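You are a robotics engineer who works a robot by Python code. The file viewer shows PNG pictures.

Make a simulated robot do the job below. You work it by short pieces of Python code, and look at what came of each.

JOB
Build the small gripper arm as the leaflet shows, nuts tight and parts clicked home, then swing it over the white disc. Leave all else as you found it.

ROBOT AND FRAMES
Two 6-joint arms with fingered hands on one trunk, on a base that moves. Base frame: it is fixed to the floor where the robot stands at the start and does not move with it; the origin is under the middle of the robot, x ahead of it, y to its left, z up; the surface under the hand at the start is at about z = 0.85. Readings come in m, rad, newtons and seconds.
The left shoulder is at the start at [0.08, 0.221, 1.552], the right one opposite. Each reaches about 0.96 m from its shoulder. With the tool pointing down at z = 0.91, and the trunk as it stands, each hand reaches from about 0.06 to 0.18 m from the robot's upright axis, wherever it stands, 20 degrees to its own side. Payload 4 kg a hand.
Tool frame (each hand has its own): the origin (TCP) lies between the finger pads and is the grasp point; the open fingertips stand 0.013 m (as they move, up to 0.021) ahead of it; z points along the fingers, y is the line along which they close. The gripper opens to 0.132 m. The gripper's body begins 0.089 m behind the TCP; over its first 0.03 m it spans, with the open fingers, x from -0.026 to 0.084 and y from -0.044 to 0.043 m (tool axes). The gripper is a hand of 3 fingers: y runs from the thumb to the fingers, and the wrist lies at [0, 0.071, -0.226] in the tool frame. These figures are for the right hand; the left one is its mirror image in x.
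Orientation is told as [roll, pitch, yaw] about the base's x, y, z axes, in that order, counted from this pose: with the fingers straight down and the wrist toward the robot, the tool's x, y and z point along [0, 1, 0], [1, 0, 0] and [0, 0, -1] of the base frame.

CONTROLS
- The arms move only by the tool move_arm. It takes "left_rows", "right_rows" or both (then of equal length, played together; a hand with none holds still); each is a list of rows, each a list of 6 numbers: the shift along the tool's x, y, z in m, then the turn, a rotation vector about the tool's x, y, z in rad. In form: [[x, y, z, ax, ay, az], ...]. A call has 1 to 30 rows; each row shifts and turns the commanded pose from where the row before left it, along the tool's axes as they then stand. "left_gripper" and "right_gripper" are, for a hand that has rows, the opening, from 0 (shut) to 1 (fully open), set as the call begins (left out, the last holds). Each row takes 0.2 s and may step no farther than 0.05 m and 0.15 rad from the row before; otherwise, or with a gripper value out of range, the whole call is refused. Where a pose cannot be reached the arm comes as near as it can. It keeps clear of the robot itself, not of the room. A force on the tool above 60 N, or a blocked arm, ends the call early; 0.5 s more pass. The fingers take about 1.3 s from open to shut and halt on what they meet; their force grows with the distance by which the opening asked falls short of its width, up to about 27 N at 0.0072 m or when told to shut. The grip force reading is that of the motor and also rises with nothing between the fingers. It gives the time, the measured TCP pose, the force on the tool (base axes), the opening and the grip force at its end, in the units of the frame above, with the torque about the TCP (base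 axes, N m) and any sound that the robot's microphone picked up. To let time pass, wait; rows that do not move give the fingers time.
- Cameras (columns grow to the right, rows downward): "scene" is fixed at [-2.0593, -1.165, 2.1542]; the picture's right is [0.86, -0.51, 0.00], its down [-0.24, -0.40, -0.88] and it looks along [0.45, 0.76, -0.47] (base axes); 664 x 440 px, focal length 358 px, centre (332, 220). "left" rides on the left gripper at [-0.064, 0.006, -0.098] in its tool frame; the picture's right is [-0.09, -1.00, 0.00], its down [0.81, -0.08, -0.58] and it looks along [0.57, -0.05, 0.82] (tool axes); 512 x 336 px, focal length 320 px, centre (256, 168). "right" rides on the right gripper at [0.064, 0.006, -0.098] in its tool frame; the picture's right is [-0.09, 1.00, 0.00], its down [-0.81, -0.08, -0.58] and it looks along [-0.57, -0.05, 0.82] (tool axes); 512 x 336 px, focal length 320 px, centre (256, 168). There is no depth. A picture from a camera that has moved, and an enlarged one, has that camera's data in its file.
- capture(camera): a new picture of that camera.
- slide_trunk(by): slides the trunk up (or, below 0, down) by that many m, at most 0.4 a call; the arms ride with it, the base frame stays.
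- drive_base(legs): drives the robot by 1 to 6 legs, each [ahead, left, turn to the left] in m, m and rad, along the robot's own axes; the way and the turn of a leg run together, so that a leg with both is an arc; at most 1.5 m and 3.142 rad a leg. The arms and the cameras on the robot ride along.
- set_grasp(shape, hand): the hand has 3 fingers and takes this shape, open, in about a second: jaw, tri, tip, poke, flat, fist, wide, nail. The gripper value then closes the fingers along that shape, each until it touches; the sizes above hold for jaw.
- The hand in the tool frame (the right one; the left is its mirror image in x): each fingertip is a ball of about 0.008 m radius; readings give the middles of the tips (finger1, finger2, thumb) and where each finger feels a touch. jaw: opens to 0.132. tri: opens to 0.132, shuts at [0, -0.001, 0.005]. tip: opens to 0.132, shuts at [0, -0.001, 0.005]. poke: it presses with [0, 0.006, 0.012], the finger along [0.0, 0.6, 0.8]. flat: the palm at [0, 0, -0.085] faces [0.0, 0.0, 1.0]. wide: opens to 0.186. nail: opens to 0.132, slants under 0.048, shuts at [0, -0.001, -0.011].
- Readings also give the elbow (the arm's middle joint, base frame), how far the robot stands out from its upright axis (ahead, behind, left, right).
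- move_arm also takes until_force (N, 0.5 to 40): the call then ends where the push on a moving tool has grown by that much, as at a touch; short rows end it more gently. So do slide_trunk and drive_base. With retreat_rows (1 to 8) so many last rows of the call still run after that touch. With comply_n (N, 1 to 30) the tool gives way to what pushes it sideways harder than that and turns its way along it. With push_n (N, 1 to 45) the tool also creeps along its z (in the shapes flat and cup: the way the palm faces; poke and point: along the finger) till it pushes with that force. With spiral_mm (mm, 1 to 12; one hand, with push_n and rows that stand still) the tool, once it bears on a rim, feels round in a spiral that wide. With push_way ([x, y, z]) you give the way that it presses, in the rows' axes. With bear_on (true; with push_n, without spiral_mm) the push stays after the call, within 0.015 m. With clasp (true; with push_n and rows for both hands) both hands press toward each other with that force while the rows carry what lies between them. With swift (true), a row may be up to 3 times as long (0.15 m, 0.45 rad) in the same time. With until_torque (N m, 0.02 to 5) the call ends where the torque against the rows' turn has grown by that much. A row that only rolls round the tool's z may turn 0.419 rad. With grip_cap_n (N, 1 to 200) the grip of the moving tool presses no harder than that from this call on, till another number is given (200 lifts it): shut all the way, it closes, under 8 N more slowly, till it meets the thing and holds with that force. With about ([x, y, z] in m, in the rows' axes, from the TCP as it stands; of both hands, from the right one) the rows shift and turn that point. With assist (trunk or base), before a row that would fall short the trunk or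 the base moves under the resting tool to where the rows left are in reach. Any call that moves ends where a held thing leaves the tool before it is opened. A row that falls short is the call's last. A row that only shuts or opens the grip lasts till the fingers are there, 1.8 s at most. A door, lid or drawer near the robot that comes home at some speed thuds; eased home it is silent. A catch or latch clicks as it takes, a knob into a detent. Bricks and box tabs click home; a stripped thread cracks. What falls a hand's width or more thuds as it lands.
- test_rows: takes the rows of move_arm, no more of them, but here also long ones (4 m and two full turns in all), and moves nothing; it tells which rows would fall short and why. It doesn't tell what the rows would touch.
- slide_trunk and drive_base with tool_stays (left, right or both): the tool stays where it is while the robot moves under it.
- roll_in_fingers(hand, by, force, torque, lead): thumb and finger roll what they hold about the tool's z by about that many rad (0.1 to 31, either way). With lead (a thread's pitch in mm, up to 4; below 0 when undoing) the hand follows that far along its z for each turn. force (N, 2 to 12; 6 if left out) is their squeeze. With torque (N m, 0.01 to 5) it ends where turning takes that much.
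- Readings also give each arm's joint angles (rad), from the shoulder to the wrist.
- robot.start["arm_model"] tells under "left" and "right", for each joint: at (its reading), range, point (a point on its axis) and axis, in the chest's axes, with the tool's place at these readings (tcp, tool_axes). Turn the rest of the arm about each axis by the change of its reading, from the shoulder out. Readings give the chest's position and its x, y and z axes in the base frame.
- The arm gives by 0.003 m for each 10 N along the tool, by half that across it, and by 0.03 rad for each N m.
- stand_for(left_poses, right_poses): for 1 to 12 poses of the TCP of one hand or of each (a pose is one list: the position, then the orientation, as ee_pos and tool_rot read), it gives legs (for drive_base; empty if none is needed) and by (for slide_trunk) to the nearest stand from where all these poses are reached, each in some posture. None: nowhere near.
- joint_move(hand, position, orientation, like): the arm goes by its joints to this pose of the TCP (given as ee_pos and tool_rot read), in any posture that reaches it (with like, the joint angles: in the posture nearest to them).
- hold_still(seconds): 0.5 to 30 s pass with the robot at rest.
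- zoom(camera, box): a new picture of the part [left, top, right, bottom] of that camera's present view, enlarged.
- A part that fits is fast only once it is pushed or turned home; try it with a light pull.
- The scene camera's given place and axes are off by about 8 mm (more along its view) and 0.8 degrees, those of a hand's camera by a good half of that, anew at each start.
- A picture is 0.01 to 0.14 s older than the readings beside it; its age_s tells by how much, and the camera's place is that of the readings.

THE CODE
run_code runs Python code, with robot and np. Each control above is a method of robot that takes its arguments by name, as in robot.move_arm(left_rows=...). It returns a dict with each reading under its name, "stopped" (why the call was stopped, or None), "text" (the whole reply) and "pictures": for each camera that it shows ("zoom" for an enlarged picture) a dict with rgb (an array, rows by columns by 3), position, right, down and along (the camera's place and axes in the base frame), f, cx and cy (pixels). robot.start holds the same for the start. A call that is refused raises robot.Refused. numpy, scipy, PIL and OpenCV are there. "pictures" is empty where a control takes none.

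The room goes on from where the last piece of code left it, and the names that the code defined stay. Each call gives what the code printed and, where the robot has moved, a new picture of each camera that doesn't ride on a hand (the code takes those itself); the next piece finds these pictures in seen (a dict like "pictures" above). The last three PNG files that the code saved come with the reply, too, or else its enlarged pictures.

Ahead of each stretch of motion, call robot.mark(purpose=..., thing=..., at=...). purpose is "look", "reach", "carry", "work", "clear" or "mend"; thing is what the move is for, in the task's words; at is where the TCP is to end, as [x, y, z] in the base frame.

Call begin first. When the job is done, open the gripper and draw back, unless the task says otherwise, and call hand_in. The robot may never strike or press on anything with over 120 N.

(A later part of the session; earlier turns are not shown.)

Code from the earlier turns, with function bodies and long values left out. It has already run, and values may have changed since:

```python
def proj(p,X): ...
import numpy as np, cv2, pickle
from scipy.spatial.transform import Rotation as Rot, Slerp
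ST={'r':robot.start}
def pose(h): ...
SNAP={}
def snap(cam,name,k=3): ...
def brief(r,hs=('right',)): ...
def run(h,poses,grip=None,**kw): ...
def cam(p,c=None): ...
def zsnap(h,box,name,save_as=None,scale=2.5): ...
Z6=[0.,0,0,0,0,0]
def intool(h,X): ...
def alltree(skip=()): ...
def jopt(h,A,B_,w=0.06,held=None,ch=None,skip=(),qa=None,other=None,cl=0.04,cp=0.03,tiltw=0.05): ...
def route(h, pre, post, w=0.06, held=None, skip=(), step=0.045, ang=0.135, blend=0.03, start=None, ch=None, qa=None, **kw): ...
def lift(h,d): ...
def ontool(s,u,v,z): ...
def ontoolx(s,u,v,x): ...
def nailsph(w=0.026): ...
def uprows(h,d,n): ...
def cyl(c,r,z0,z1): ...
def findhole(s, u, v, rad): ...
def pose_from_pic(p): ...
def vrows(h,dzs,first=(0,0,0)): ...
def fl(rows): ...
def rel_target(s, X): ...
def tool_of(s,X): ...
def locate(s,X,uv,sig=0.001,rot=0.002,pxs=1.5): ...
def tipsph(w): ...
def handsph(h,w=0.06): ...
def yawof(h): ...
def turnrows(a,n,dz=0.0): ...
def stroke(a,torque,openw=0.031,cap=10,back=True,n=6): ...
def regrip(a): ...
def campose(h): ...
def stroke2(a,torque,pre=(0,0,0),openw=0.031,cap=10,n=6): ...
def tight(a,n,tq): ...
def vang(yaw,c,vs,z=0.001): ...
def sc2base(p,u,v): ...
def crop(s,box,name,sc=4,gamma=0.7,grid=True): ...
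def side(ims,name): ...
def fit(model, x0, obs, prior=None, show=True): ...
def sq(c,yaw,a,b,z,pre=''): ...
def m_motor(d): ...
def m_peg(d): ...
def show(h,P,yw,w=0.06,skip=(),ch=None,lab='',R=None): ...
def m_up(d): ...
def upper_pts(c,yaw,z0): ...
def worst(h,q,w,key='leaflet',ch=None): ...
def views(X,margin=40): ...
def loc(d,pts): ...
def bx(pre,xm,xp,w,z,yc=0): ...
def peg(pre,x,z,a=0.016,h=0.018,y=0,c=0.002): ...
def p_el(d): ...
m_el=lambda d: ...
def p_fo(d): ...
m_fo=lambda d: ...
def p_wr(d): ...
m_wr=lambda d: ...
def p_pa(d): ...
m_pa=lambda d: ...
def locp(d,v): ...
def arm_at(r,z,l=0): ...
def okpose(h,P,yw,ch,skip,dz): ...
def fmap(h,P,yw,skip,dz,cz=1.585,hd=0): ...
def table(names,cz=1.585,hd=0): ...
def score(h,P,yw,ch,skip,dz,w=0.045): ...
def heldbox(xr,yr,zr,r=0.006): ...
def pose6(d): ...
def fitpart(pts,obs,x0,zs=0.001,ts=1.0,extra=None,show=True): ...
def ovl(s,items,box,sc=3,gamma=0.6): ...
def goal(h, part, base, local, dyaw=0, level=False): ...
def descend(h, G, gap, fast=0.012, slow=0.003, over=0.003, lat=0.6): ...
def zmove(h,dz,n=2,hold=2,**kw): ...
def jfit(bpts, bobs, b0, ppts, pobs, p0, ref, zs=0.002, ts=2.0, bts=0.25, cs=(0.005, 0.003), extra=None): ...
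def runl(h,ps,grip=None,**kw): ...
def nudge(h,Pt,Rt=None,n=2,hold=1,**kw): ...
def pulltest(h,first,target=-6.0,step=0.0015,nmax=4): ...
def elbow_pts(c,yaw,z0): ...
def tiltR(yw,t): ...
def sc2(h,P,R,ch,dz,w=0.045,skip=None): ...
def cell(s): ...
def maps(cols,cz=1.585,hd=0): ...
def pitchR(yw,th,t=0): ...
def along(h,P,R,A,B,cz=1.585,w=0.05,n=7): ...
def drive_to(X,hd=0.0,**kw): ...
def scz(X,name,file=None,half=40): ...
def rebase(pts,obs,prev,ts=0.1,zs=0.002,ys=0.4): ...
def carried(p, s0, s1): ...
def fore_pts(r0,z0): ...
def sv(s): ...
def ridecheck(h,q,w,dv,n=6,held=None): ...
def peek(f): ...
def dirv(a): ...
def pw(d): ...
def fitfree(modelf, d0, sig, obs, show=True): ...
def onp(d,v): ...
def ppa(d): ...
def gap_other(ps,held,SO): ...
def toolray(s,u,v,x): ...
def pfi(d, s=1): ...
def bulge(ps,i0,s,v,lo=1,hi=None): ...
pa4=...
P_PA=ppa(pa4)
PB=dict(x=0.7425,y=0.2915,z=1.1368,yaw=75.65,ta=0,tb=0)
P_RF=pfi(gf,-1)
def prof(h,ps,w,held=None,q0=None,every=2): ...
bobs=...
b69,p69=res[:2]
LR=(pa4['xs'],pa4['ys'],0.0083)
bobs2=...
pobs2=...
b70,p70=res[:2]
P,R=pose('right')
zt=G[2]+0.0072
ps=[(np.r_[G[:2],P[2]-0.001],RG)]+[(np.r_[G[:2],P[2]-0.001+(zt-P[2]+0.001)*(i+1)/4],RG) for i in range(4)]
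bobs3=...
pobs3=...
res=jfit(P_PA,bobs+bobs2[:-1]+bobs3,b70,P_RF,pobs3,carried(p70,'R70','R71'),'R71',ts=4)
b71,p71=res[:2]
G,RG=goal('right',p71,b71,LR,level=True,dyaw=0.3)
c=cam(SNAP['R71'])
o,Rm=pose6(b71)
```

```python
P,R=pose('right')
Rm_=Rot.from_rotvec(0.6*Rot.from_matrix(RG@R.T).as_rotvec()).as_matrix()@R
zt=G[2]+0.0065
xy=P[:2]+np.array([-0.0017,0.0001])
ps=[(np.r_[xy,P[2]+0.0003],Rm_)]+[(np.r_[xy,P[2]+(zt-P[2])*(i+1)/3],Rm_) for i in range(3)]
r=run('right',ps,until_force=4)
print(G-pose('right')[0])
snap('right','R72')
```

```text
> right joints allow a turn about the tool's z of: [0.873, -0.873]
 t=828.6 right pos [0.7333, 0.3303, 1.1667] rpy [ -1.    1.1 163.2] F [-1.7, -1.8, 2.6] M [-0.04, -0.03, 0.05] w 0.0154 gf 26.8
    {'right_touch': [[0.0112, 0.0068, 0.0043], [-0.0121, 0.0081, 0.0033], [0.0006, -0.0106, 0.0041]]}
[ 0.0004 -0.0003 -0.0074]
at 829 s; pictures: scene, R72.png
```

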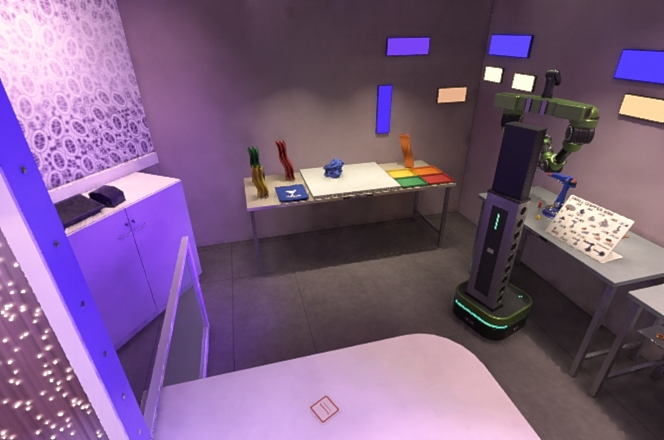

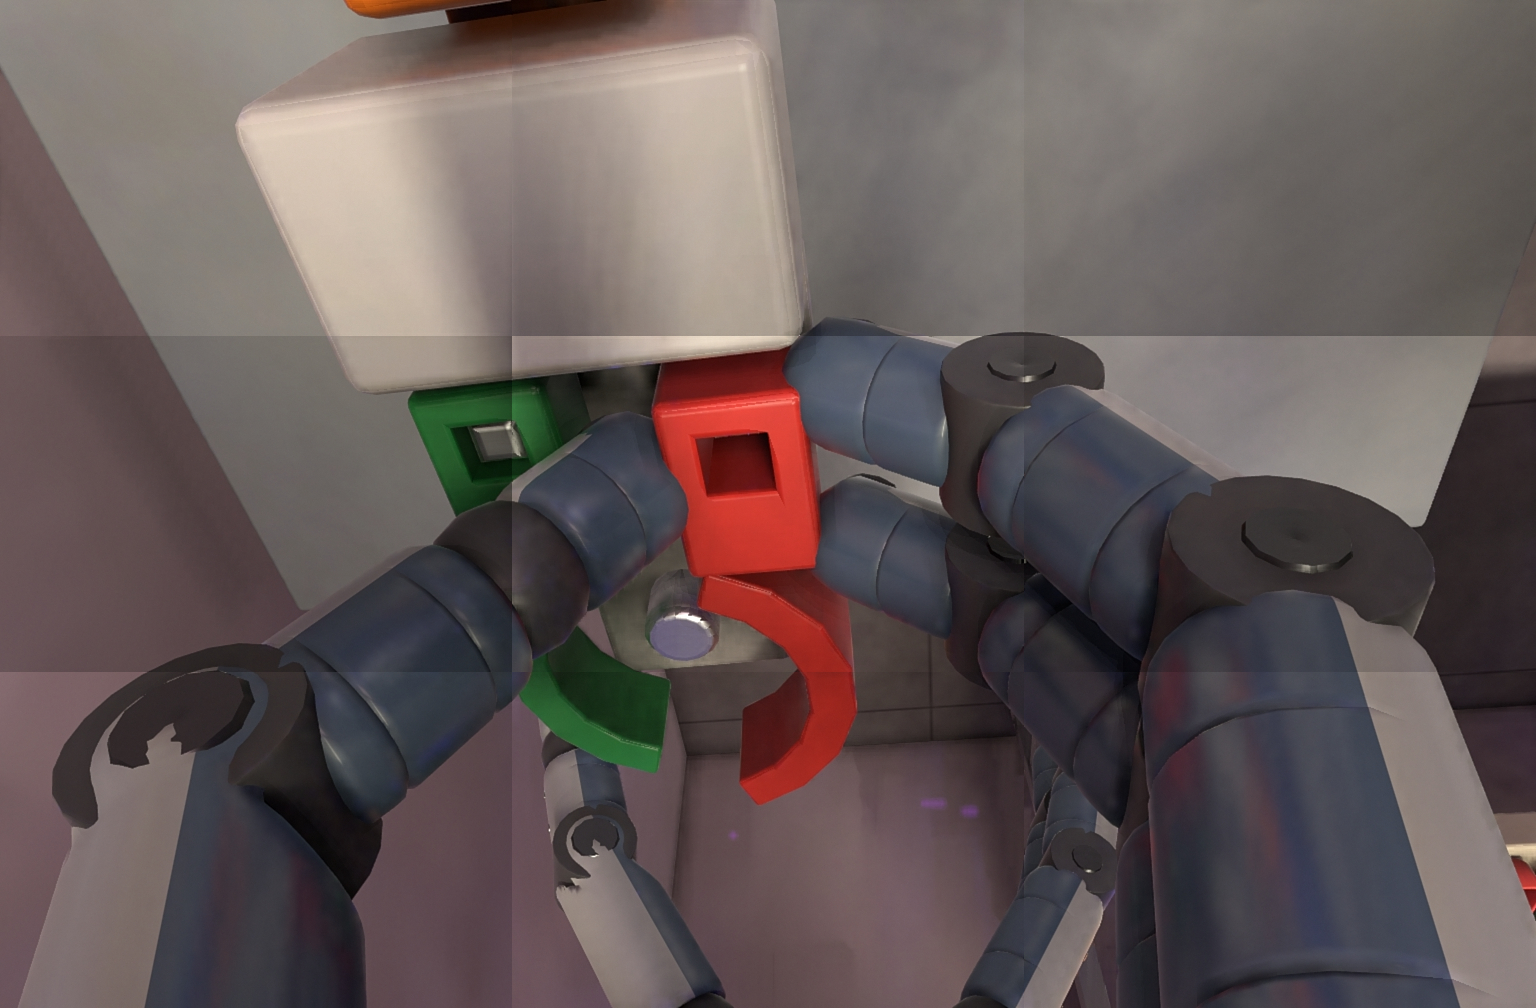

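```python
bobs4=[('R72',k,u,v) for k,u,v in [('tpp',804,344),('tpm',360,396),('tmm',232,119),('tmp',768,42),('rspm',481,463)]]
pobs4=[('R72',k,u+0.3,v) for _,k,u,v in pobs3 if k[0]!='b']
res=jfit(P_PA,bobs+bobs2[:-1]+bobs3+bobs4,b71,P_RF,pobs4,carried(p71,'R71','R72'),'R72',ts=1.0)
b72,p72=res[:2]
o,Rm=pose6(b72); P,R=pose('right')
print('tips in palm frame',[np.round(Rm.T@(P+R@np.array(t)-o),4) for t in ST['r']['right_fingertips']])
zsnap('right',(130,110,290,200),'Z72',scale=2.8)
scz(onp(PB,(0.04,0,0.01)),'S5',half=12)
```

```text
base {'x': 0.7423, 'y': 0.2917, 'z': 1.1367, 'yaw': 75.2819, 'ta': -0.0849, 'tb': -1.0948} [1.  1.4 1.9 2.9 0.8 0.8 1.  1.  0.6 0.3 0.6 1.7 1.3 2.2 0.8 0.8 0.9 1.7 1.6 2.7 0.7 1.3 0.7 2.1 0.4 4.2 0.9 0.2 1.8]
part {'x': 0.7338, 'y': 0.3248, 'z': 1.1541, 'yaw': 75.1397, 'ta': -0.8107, 'tb': 0.3386} [0.3 2.1 1.1 0.5 0.4 0.7 0.3 0.4 1.9 0.5]
part in base frame [0.0299 0.0164 0.0176] +- [0.0003 0.0005 0.0007] cam corr [[-0.5 -0.7  0.8  0.7  0.6 -0.4]
 [ 2.5  3.8  4.   0.1  1.1  0.5]
 [ 0.3  1.3  3.8 -0.9 -0.2 -1. ]] {}
tips in palm frame [array([0.023 , 0.0303, 0.0264]), array([0.0476, 0.0311, 0.026 ]), array([0.0347, 0.002 , 0.0272])]
at 829 s; pictures: Z72.png, S5.png
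```

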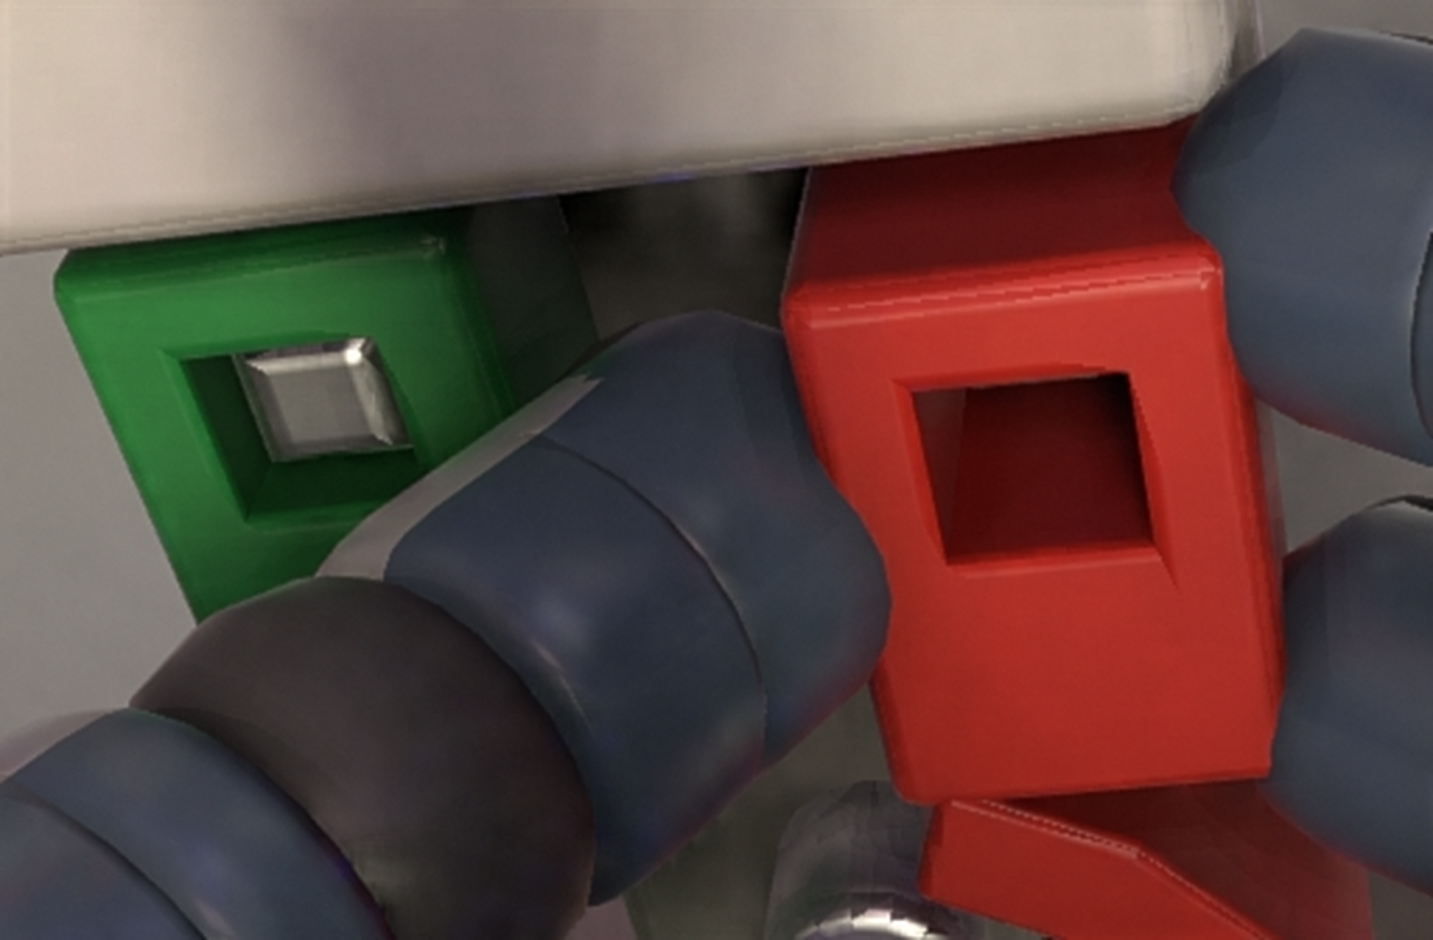

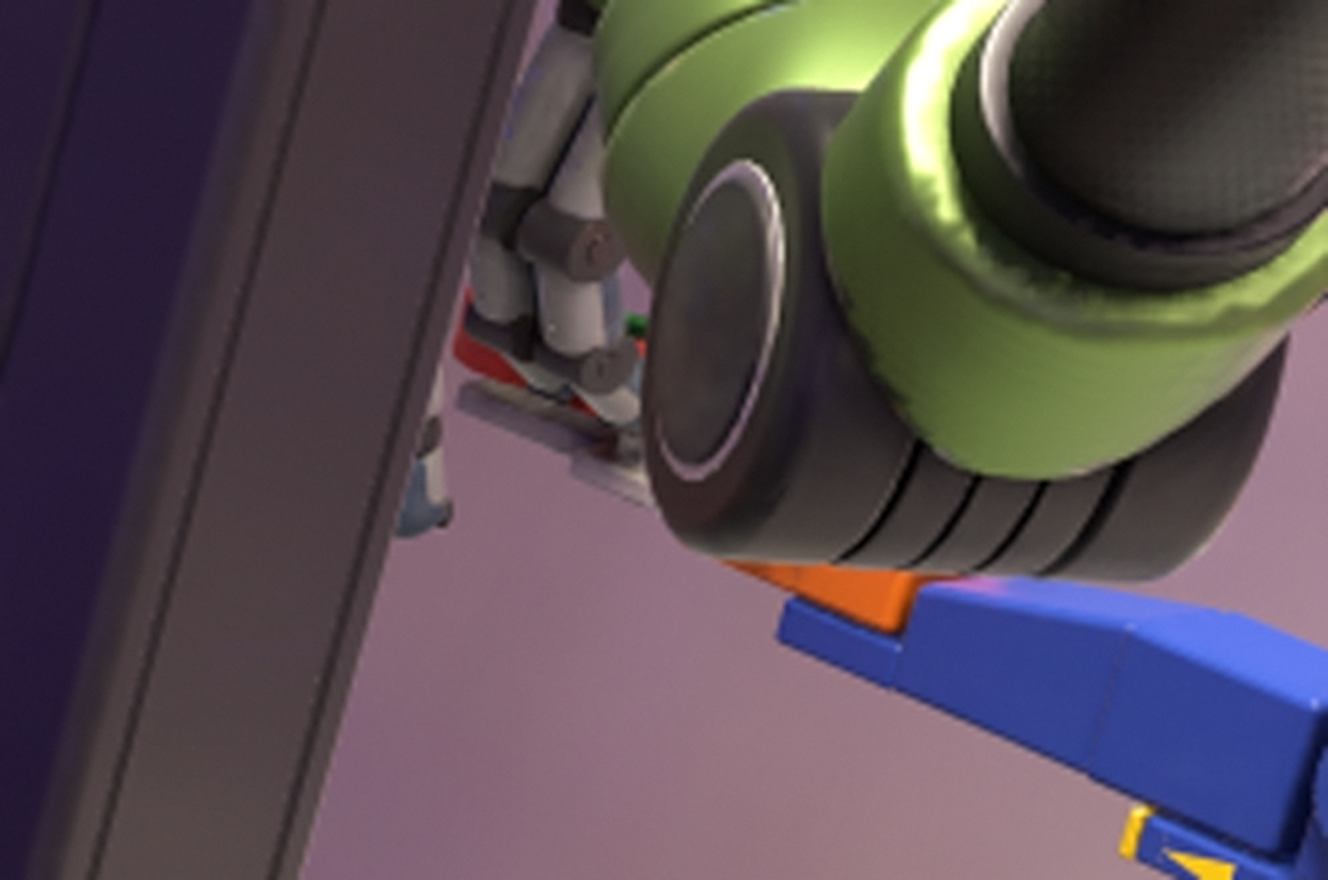

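```python
P,R=pose('right')
d=np.array([-0.0005,-0.0005,-0.003])
r=run('right',[(P+d*[1,1,0.5],R),(P+d,R),(P+d,R),(P+d,R)],until_force=5)
snap('right','R73')
print(ST['r']['right_fingertips'])
```

```text
> right joints allow a turn about the tool's z of: [0.873, -0.873]
 t=829.6 right pos [0.733, 0.3308, 1.1666] rpy [ -1.2   1.3 163.5] F [-2.5, -1.9, 5.8] M [-0.1, -0.09, 0.01] w 0.0155 gf 27.1
    {'right_mean force': [-1.46, -1.2, 5.07], 'right_touch': [[0.011, 0.0073, 0.0044], [-0.0115, 0.0085, 0.004], [0.0003, -0.0122, 0.004]]}
[[0.0126, 0.0119, 0.0036], [-0.012, 0.0136, 0.0043], [-0.0001, -0.016, 0.003]]
at 830 s; pictures: scene, R73.png
```

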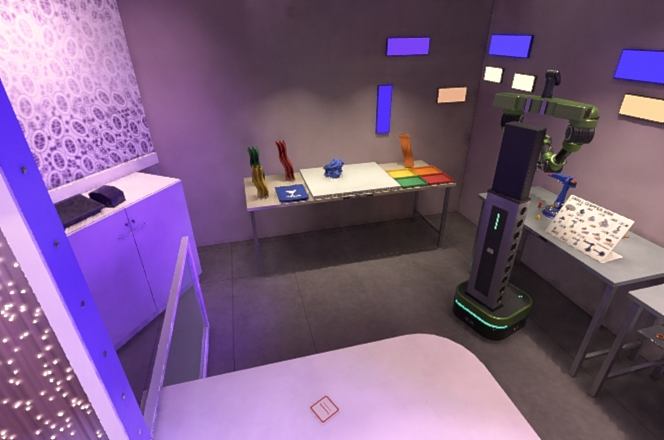

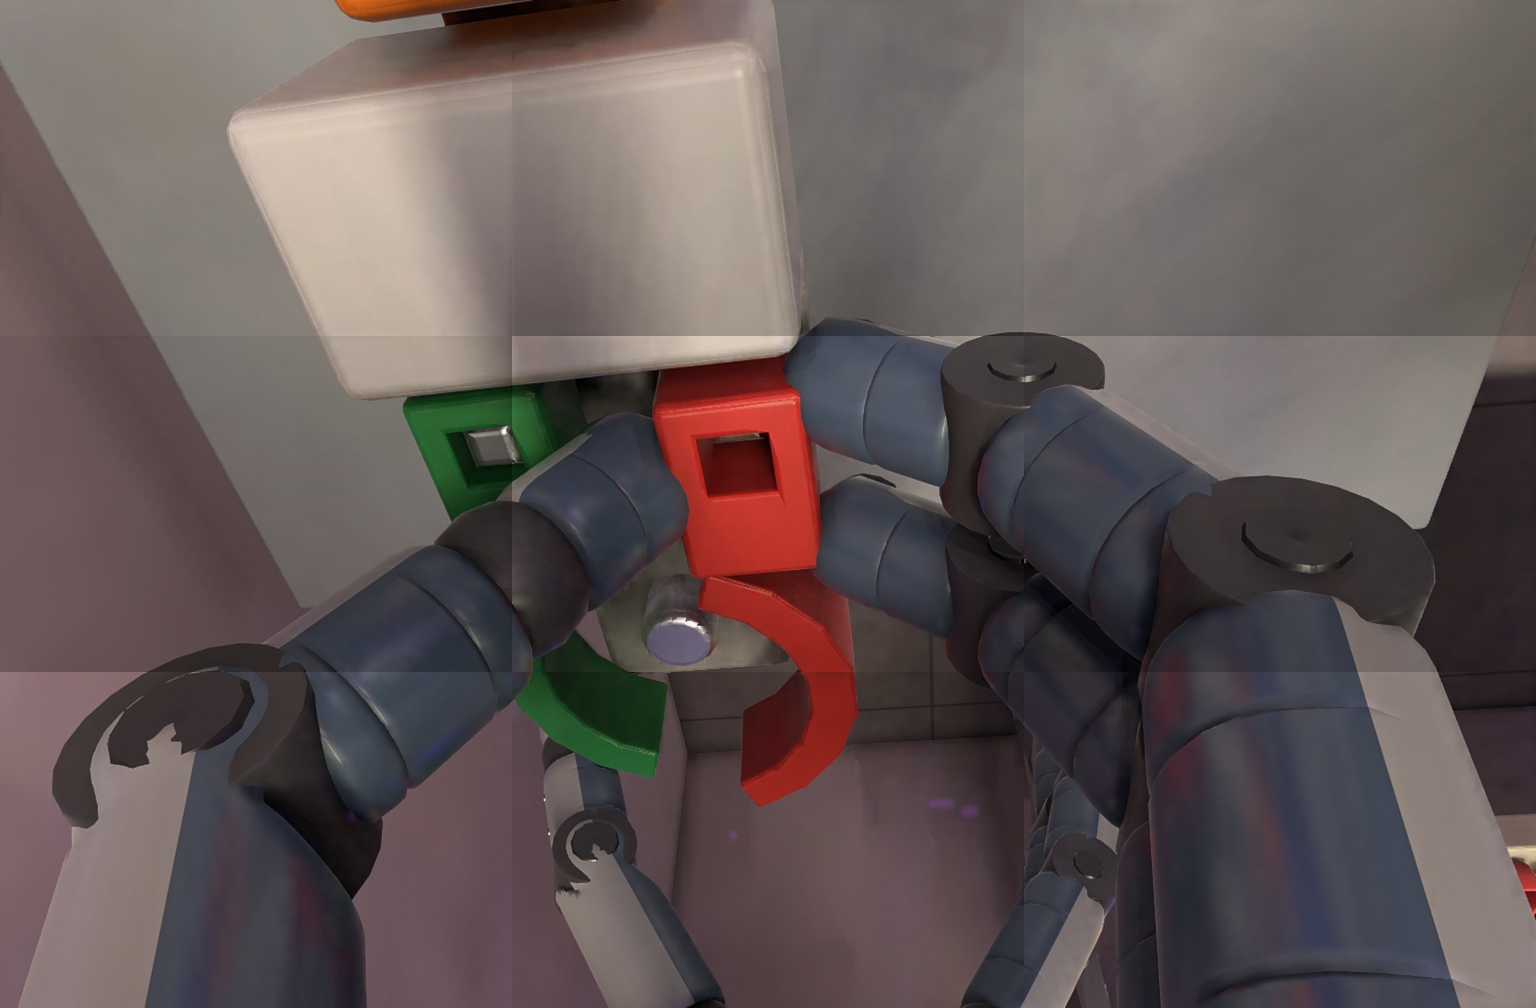

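```python
robot.mark(purpose='clear',thing='red finger',at=[float(v) for v in pose('right')[0]+[0,0,0.012]])
r=robot.move_arm(right_rows=[[0,0.0018,-0.0022,0,0,0],Z6,Z6],right_gripper=0.0195/0.132); brief(r)
snap('right','R74')
print(ST['r']['right_fingertips'])
```

```text
> right joints allow a turn about the tool's z of: [0.873, -0.873]
 t=830.4 right pos [0.7304, 0.3299, 1.1675] rpy [ -1.2   1.1 163.4] F [-0.4, -1.5, 2.6] M [0.0, -0.03, 0.0] w 0.0193 gf 0.1
    {'right_mean force': [-0.47, -0.89, 3.32], 'right_touch': [None, None, [-0.0004, -0.0168, 0.0053]]}
[[0.0118, 0.0136, 0.0044], [-0.012, 0.0158, 0.0052], [0.0001, -0.017, 0.0031]]
at 836 s; pictures: scene, R74.png
```

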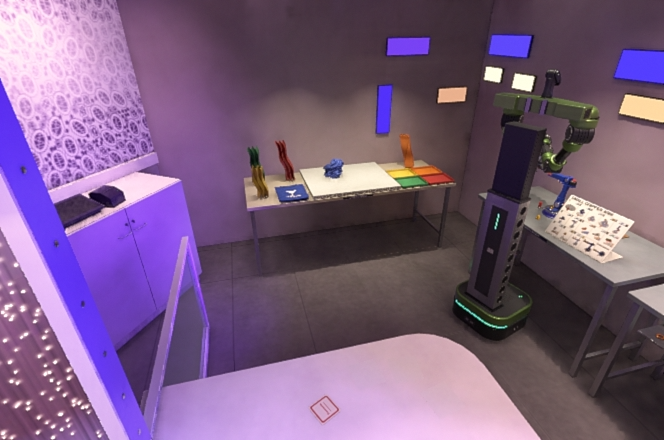

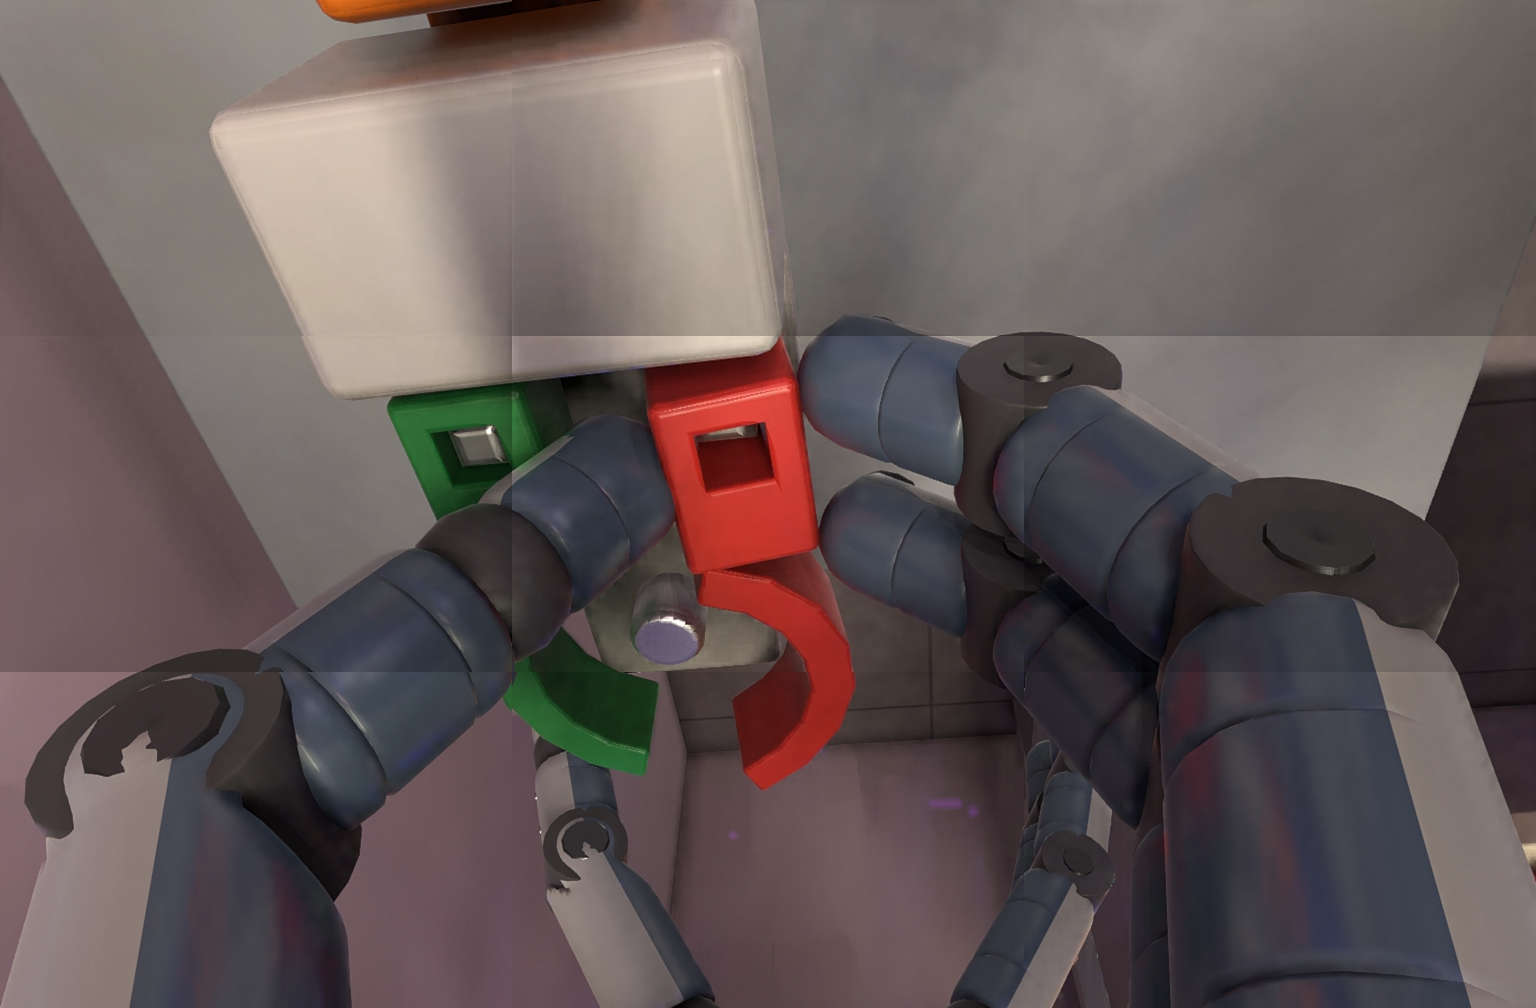

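```python
r=robot.move_arm(right_rows=[[0,-0.0008,-0.003,0,0,0],[0,-0.001,-0.004,0,0,0],[0,0,-0.006,0,0,0]]); brief(r)
snap('right','R75')
print(ST['r']['right_fingertips'])
```

```text
> right joints allow a turn about the tool's z of: [0.873, -0.873]
 t=841.2 right pos [0.7337, 0.3303, 1.1792] rpy [ -1.1   0.9 163.3] F [0.5, -0.6, 0.5] M [0.01, -0.03, 0.04] w 0.0192 gf 0.1
    {'right_touch': [[0.0109, 0.0072, 0.0037], [-0.0118, 0.0077, 0.0047], [-0.0002, -0.012, 0.0041]]}
[[0.0118, 0.0136, 0.0044], [-0.0118, 0.0154, 0.0039], [0.0001, -0.0184, 0.0039]]
at 841 s; pictures: scene, R75.png
```

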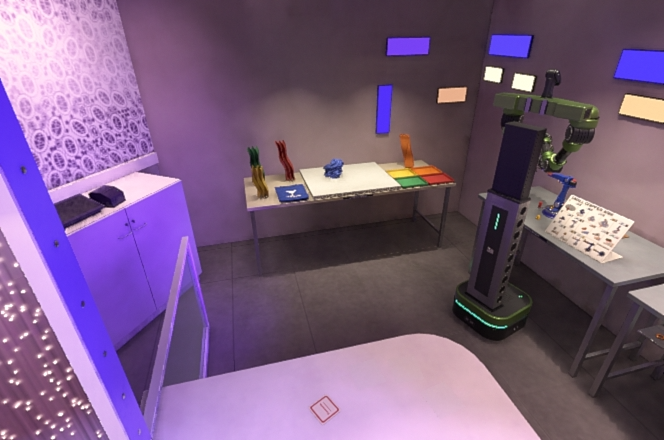

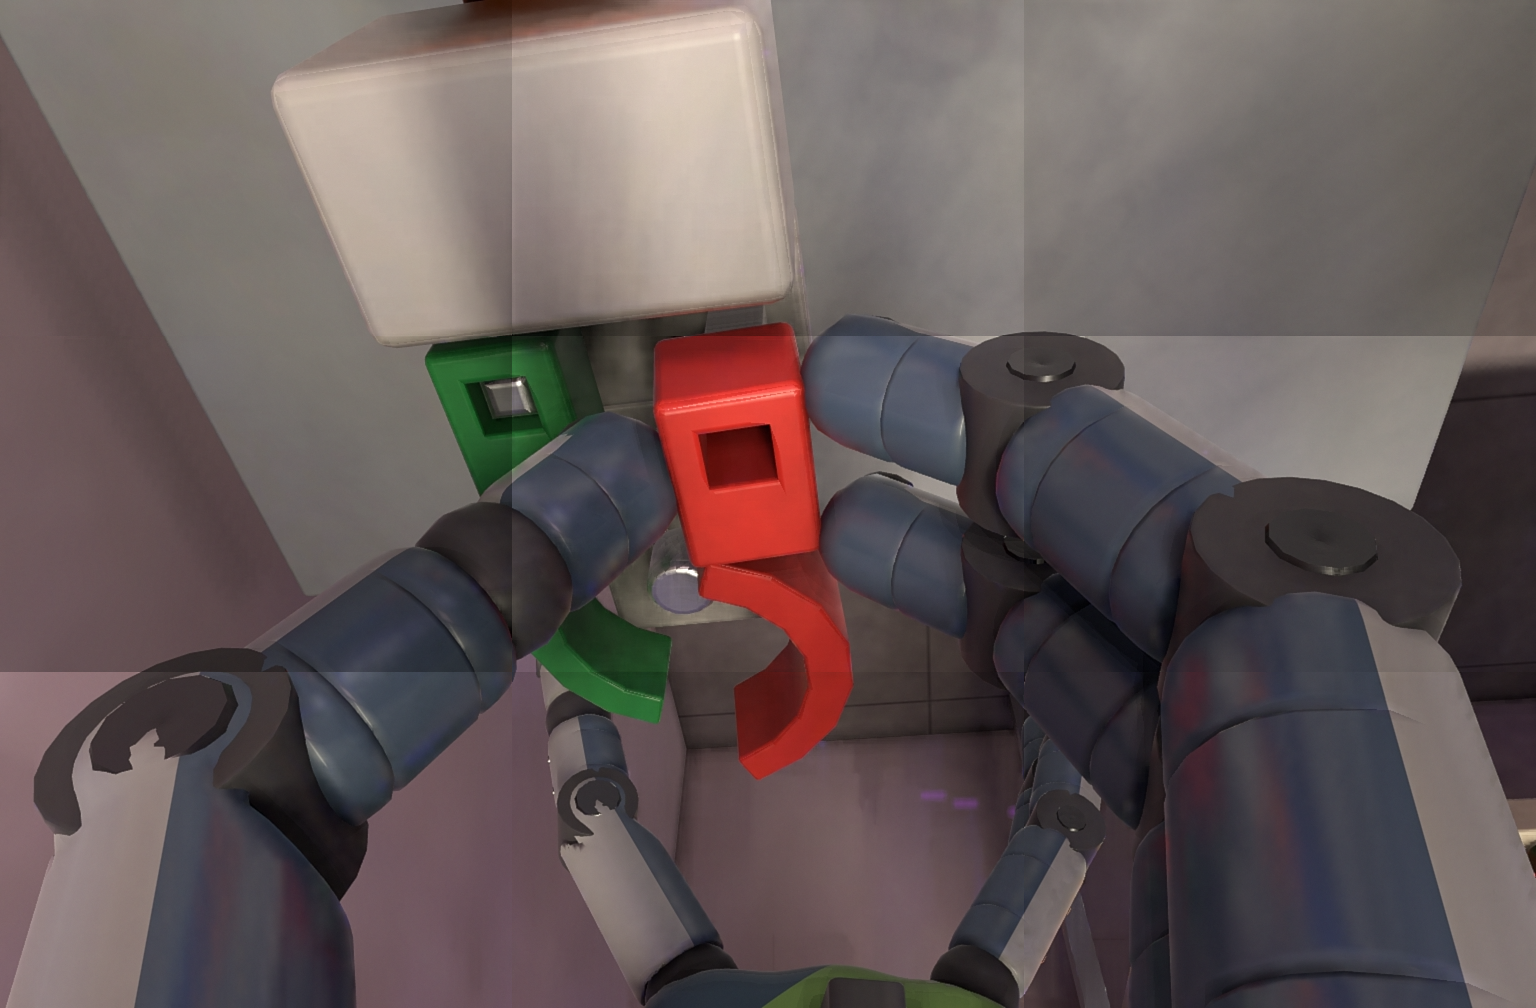

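```python
robot.mark(purpose='mend',thing='red finger',at=[float(v) for v in G+[0,0,0.007]])
r=robot.move_arm(right_rows=[Z6]*2,right_gripper=0.0); brief(r)
snap('right','R76')
print(ST['r']['right_fingertips'])
crop('R76',(640,290,875,810),'a.png',sc=2.8,gamma=0.8)
```

```text
> right joints allow a turn about the tool's z of: [0.873, -0.873]
 t=842.1 right pos [0.7334, 0.3306, 1.1794] rpy [ -1.1   0.9 163.3] F [-0.5, -0.1, 0.0] M [-0.01, -0.02, -0.03] w 0.0178 gf 26.5
    {'right_mean force': [0.18, 0.16, 0.29], 'right_touch': [[0.0108, 0.0077, 0.0036], [-0.0125, 0.0089, 0.004], [-0.0001, -0.009, 0.003]]}
[[0.0118, 0.0136, 0.0044], [-0.0119, 0.0141, 0.0042], [-0.0008, -0.015, 0.0026]]
at 842 s; pictures: scene, R76.png, a.png
```

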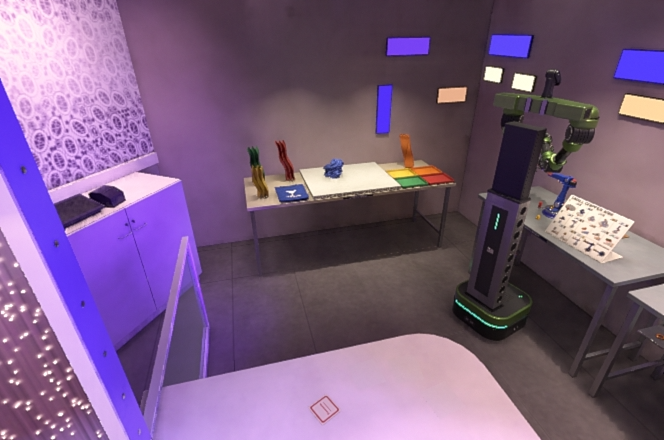

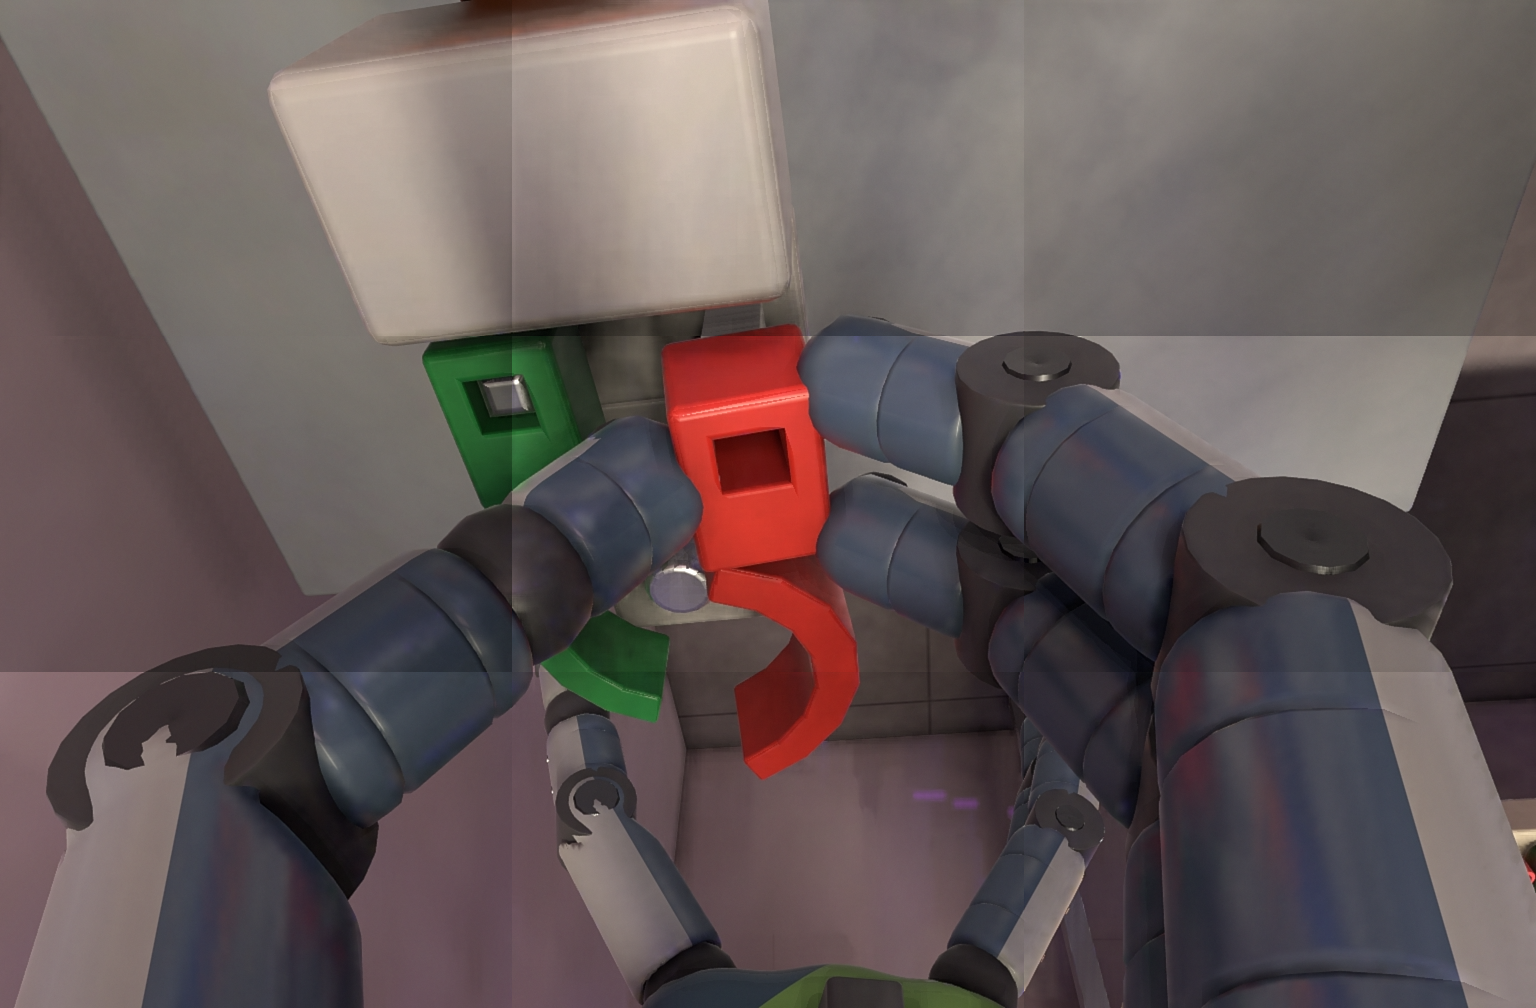

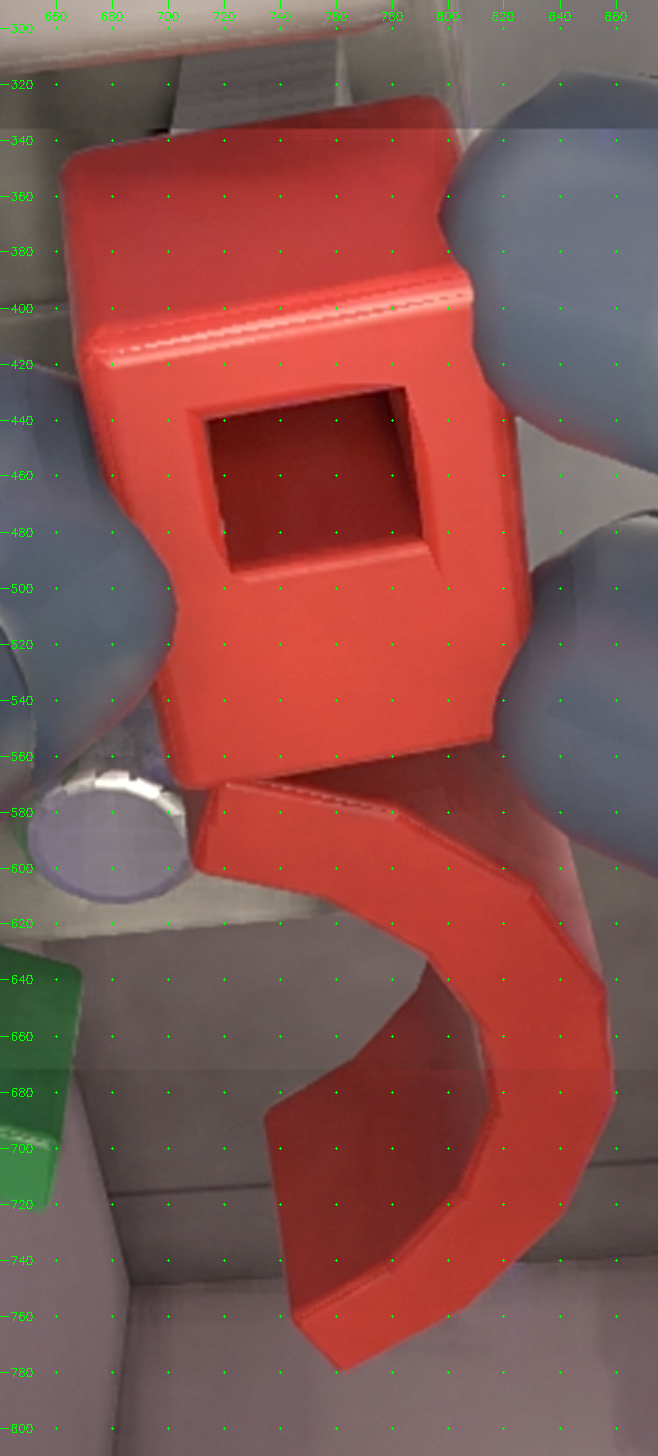

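```python
bobs5=[('R76',k,u,v) for k,u,v in [('tpp',793,295),('tpm',375,348),('tmm',264,80),('tmp',756,5),('rspm',490,417),('rspp',543,410.5)]]
pobs5=[('R76',k,u,v) for k,u,v in [('tmm',666,415),('tpm',704,572),('bmm',661,345),('bmp',799,323),('hmm',713,439),('hmp',785,428),('hpp',791,482),('hpm',722,494),('ti',744,761),('to',763,779),('ri',708.5,600),('tib',734,688)]]
p0=carried(p71,'R71','R76'); p0['ta']=-6; p0['tb']=-6
res=jfit(P_PA,bobs+bobs2[:-1]+bobs3+bobs4+bobs5,b72,P_RF,pobs5,p0,'R76',ts=8)
b76,p76=res[:2]
G,RG=goal('right',p76,b76,LR,level=True,dyaw=0.3)
print(G,G-pose('right')[0],Rot.from_matrix(RG@pose('right')[1].T).as_rotvec(degrees=True))
o,Rm=pose6(p76); P,R=pose('right')
print('tips in part frame',[np.round(Rm.T@(P+R@np.array(t)-o),4) for t in ST['r']['right_fingertips']])
print(RG)
```

```text
base {'x': 0.7425, 'y': 0.2907, 'z': 1.1378, 'yaw': 75.4049, 'ta': 0.0456, 'tb': -1.2963} [1.1 1.4 1.8 3.  1.  0.9 1.  1.  0.6 0.3 0.4 1.7 1.1 2.2 0.8 1.  1.  1.6 1.9 2.7 0.7 1.1 0.7 2.  0.1 4.3 0.9 0.2 1.1 0.3 1.5 1.1 2.7 0.9 1.7]
part {'x': 0.7332, 'y': 0.3243, 'z': 1.1645, 'yaw': 74.5869, 'ta': -6.9046, 'tb': -6.3032} [1.7 2.7 0.6 1.1 0.9 1.3 0.4 0.8 0.2 1.2 0.5 1. ]
part in base frame [0.0304 0.0169 0.0269] +- [0.0002 0.0003 0.0005] cam corr [[ 0.4 -2.6  2.4  0.6 -0.6  0.6]
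 [ 4.1  1.9  6.2  0.1 -0.2  1.4]
 [ 1.8 -0.3  5.8 -0.9 -1.5  0. ]
 [ 0.7  0.3  1.5  0.1 -1.2  1.1]] {}
[0.736  0.3288 1.1613] [ 0.0026 -0.0018 -0.0181] [6.8429 6.3704 1.1156]
tips in part frame [array([-0.0063,  0.0138,  0.0116]), array([0.0173, 0.0135, 0.0143]), array([ 0.0056, -0.0152,  0.0111])]
[[-0.2753 -0.957  -0.0911]
 [-0.9558  0.2623  0.1328]
 [-0.1032  0.1236 -0.987 ]]
at 842 s; pictures: none, as the robot has not moved
```

```python
def toolfor(h,part,o_des,R_des):
    P,R=pose(h); o,Rm=pose6(part); dR=R_des@Rm.T
    return o_des+dR@(P-o), dR@R
ob,Rb=pose6({**b76,'ta':0,'tb':0})
Rdes=Rot.from_rotvec(np.radians(-6.8)*Rb[:,0]+np.radians(1.0)*Rb[:,1]).as_matrix()@Rb
peg_=onp(b76,(pa4['xs'],pa4['ys'],0.0083))
G,RG=toolfor('right',p76,peg_,Rdes)
P,R=pose('right'); print(G,G-P,Rot.from_matrix(RG@R.T).as_rotvec(degrees=True))
r=nudge('right',G+[0,0,0.0152],RG,n=2,hold=0,until_force=3)
print(G-pose('right')[0])
snap('right','R77')
c=cam(SNAP['R77']); o,Rm=pose6(b76)
for k in ['tpp','tpm','tmm','tmp','lbmm','lbmp','rspm','rspp']: print(k,np.round(proj(c,o+Rm@np.array(P_PA[k])),0),end='; ')
crop('R77',(350,270,850,590),'a.png',sc=3,gamma=0.65)
```

```text
[0.7343 0.3295 1.1612] [ 0.0009 -0.0011 -0.0182] [4.1248 0.0494 1.0439]
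  > right joints allow a turn about the tool's z of: [0.873, -0.873]
 t=843.1 right pos [0.7349, 0.3281, 1.1767] rpy [ -5.2  -0.1 164.6] F [0.3, -1.0, -0.5] M [-0.01, 0.0, -0.01] w 0.0179 gf 27.1
    {'right_touch': [[0.0111, 0.0092, 0.0034], [-0.0114, 0.0095, 0.004], [0.0002, -0.0091, 0.0025]]}
[-0.0006  0.0014 -0.0155]
tpp [814. 315.]; tpm [377. 364.]; tmm [259.  93.]; tmp [788.  26.]; lbmm [715. 303.]; lbmp [771. 297.]; rspm [492. 422.]; rspp [548. 416.];
at 843 s; pictures: scene, R77.png, a.png
```

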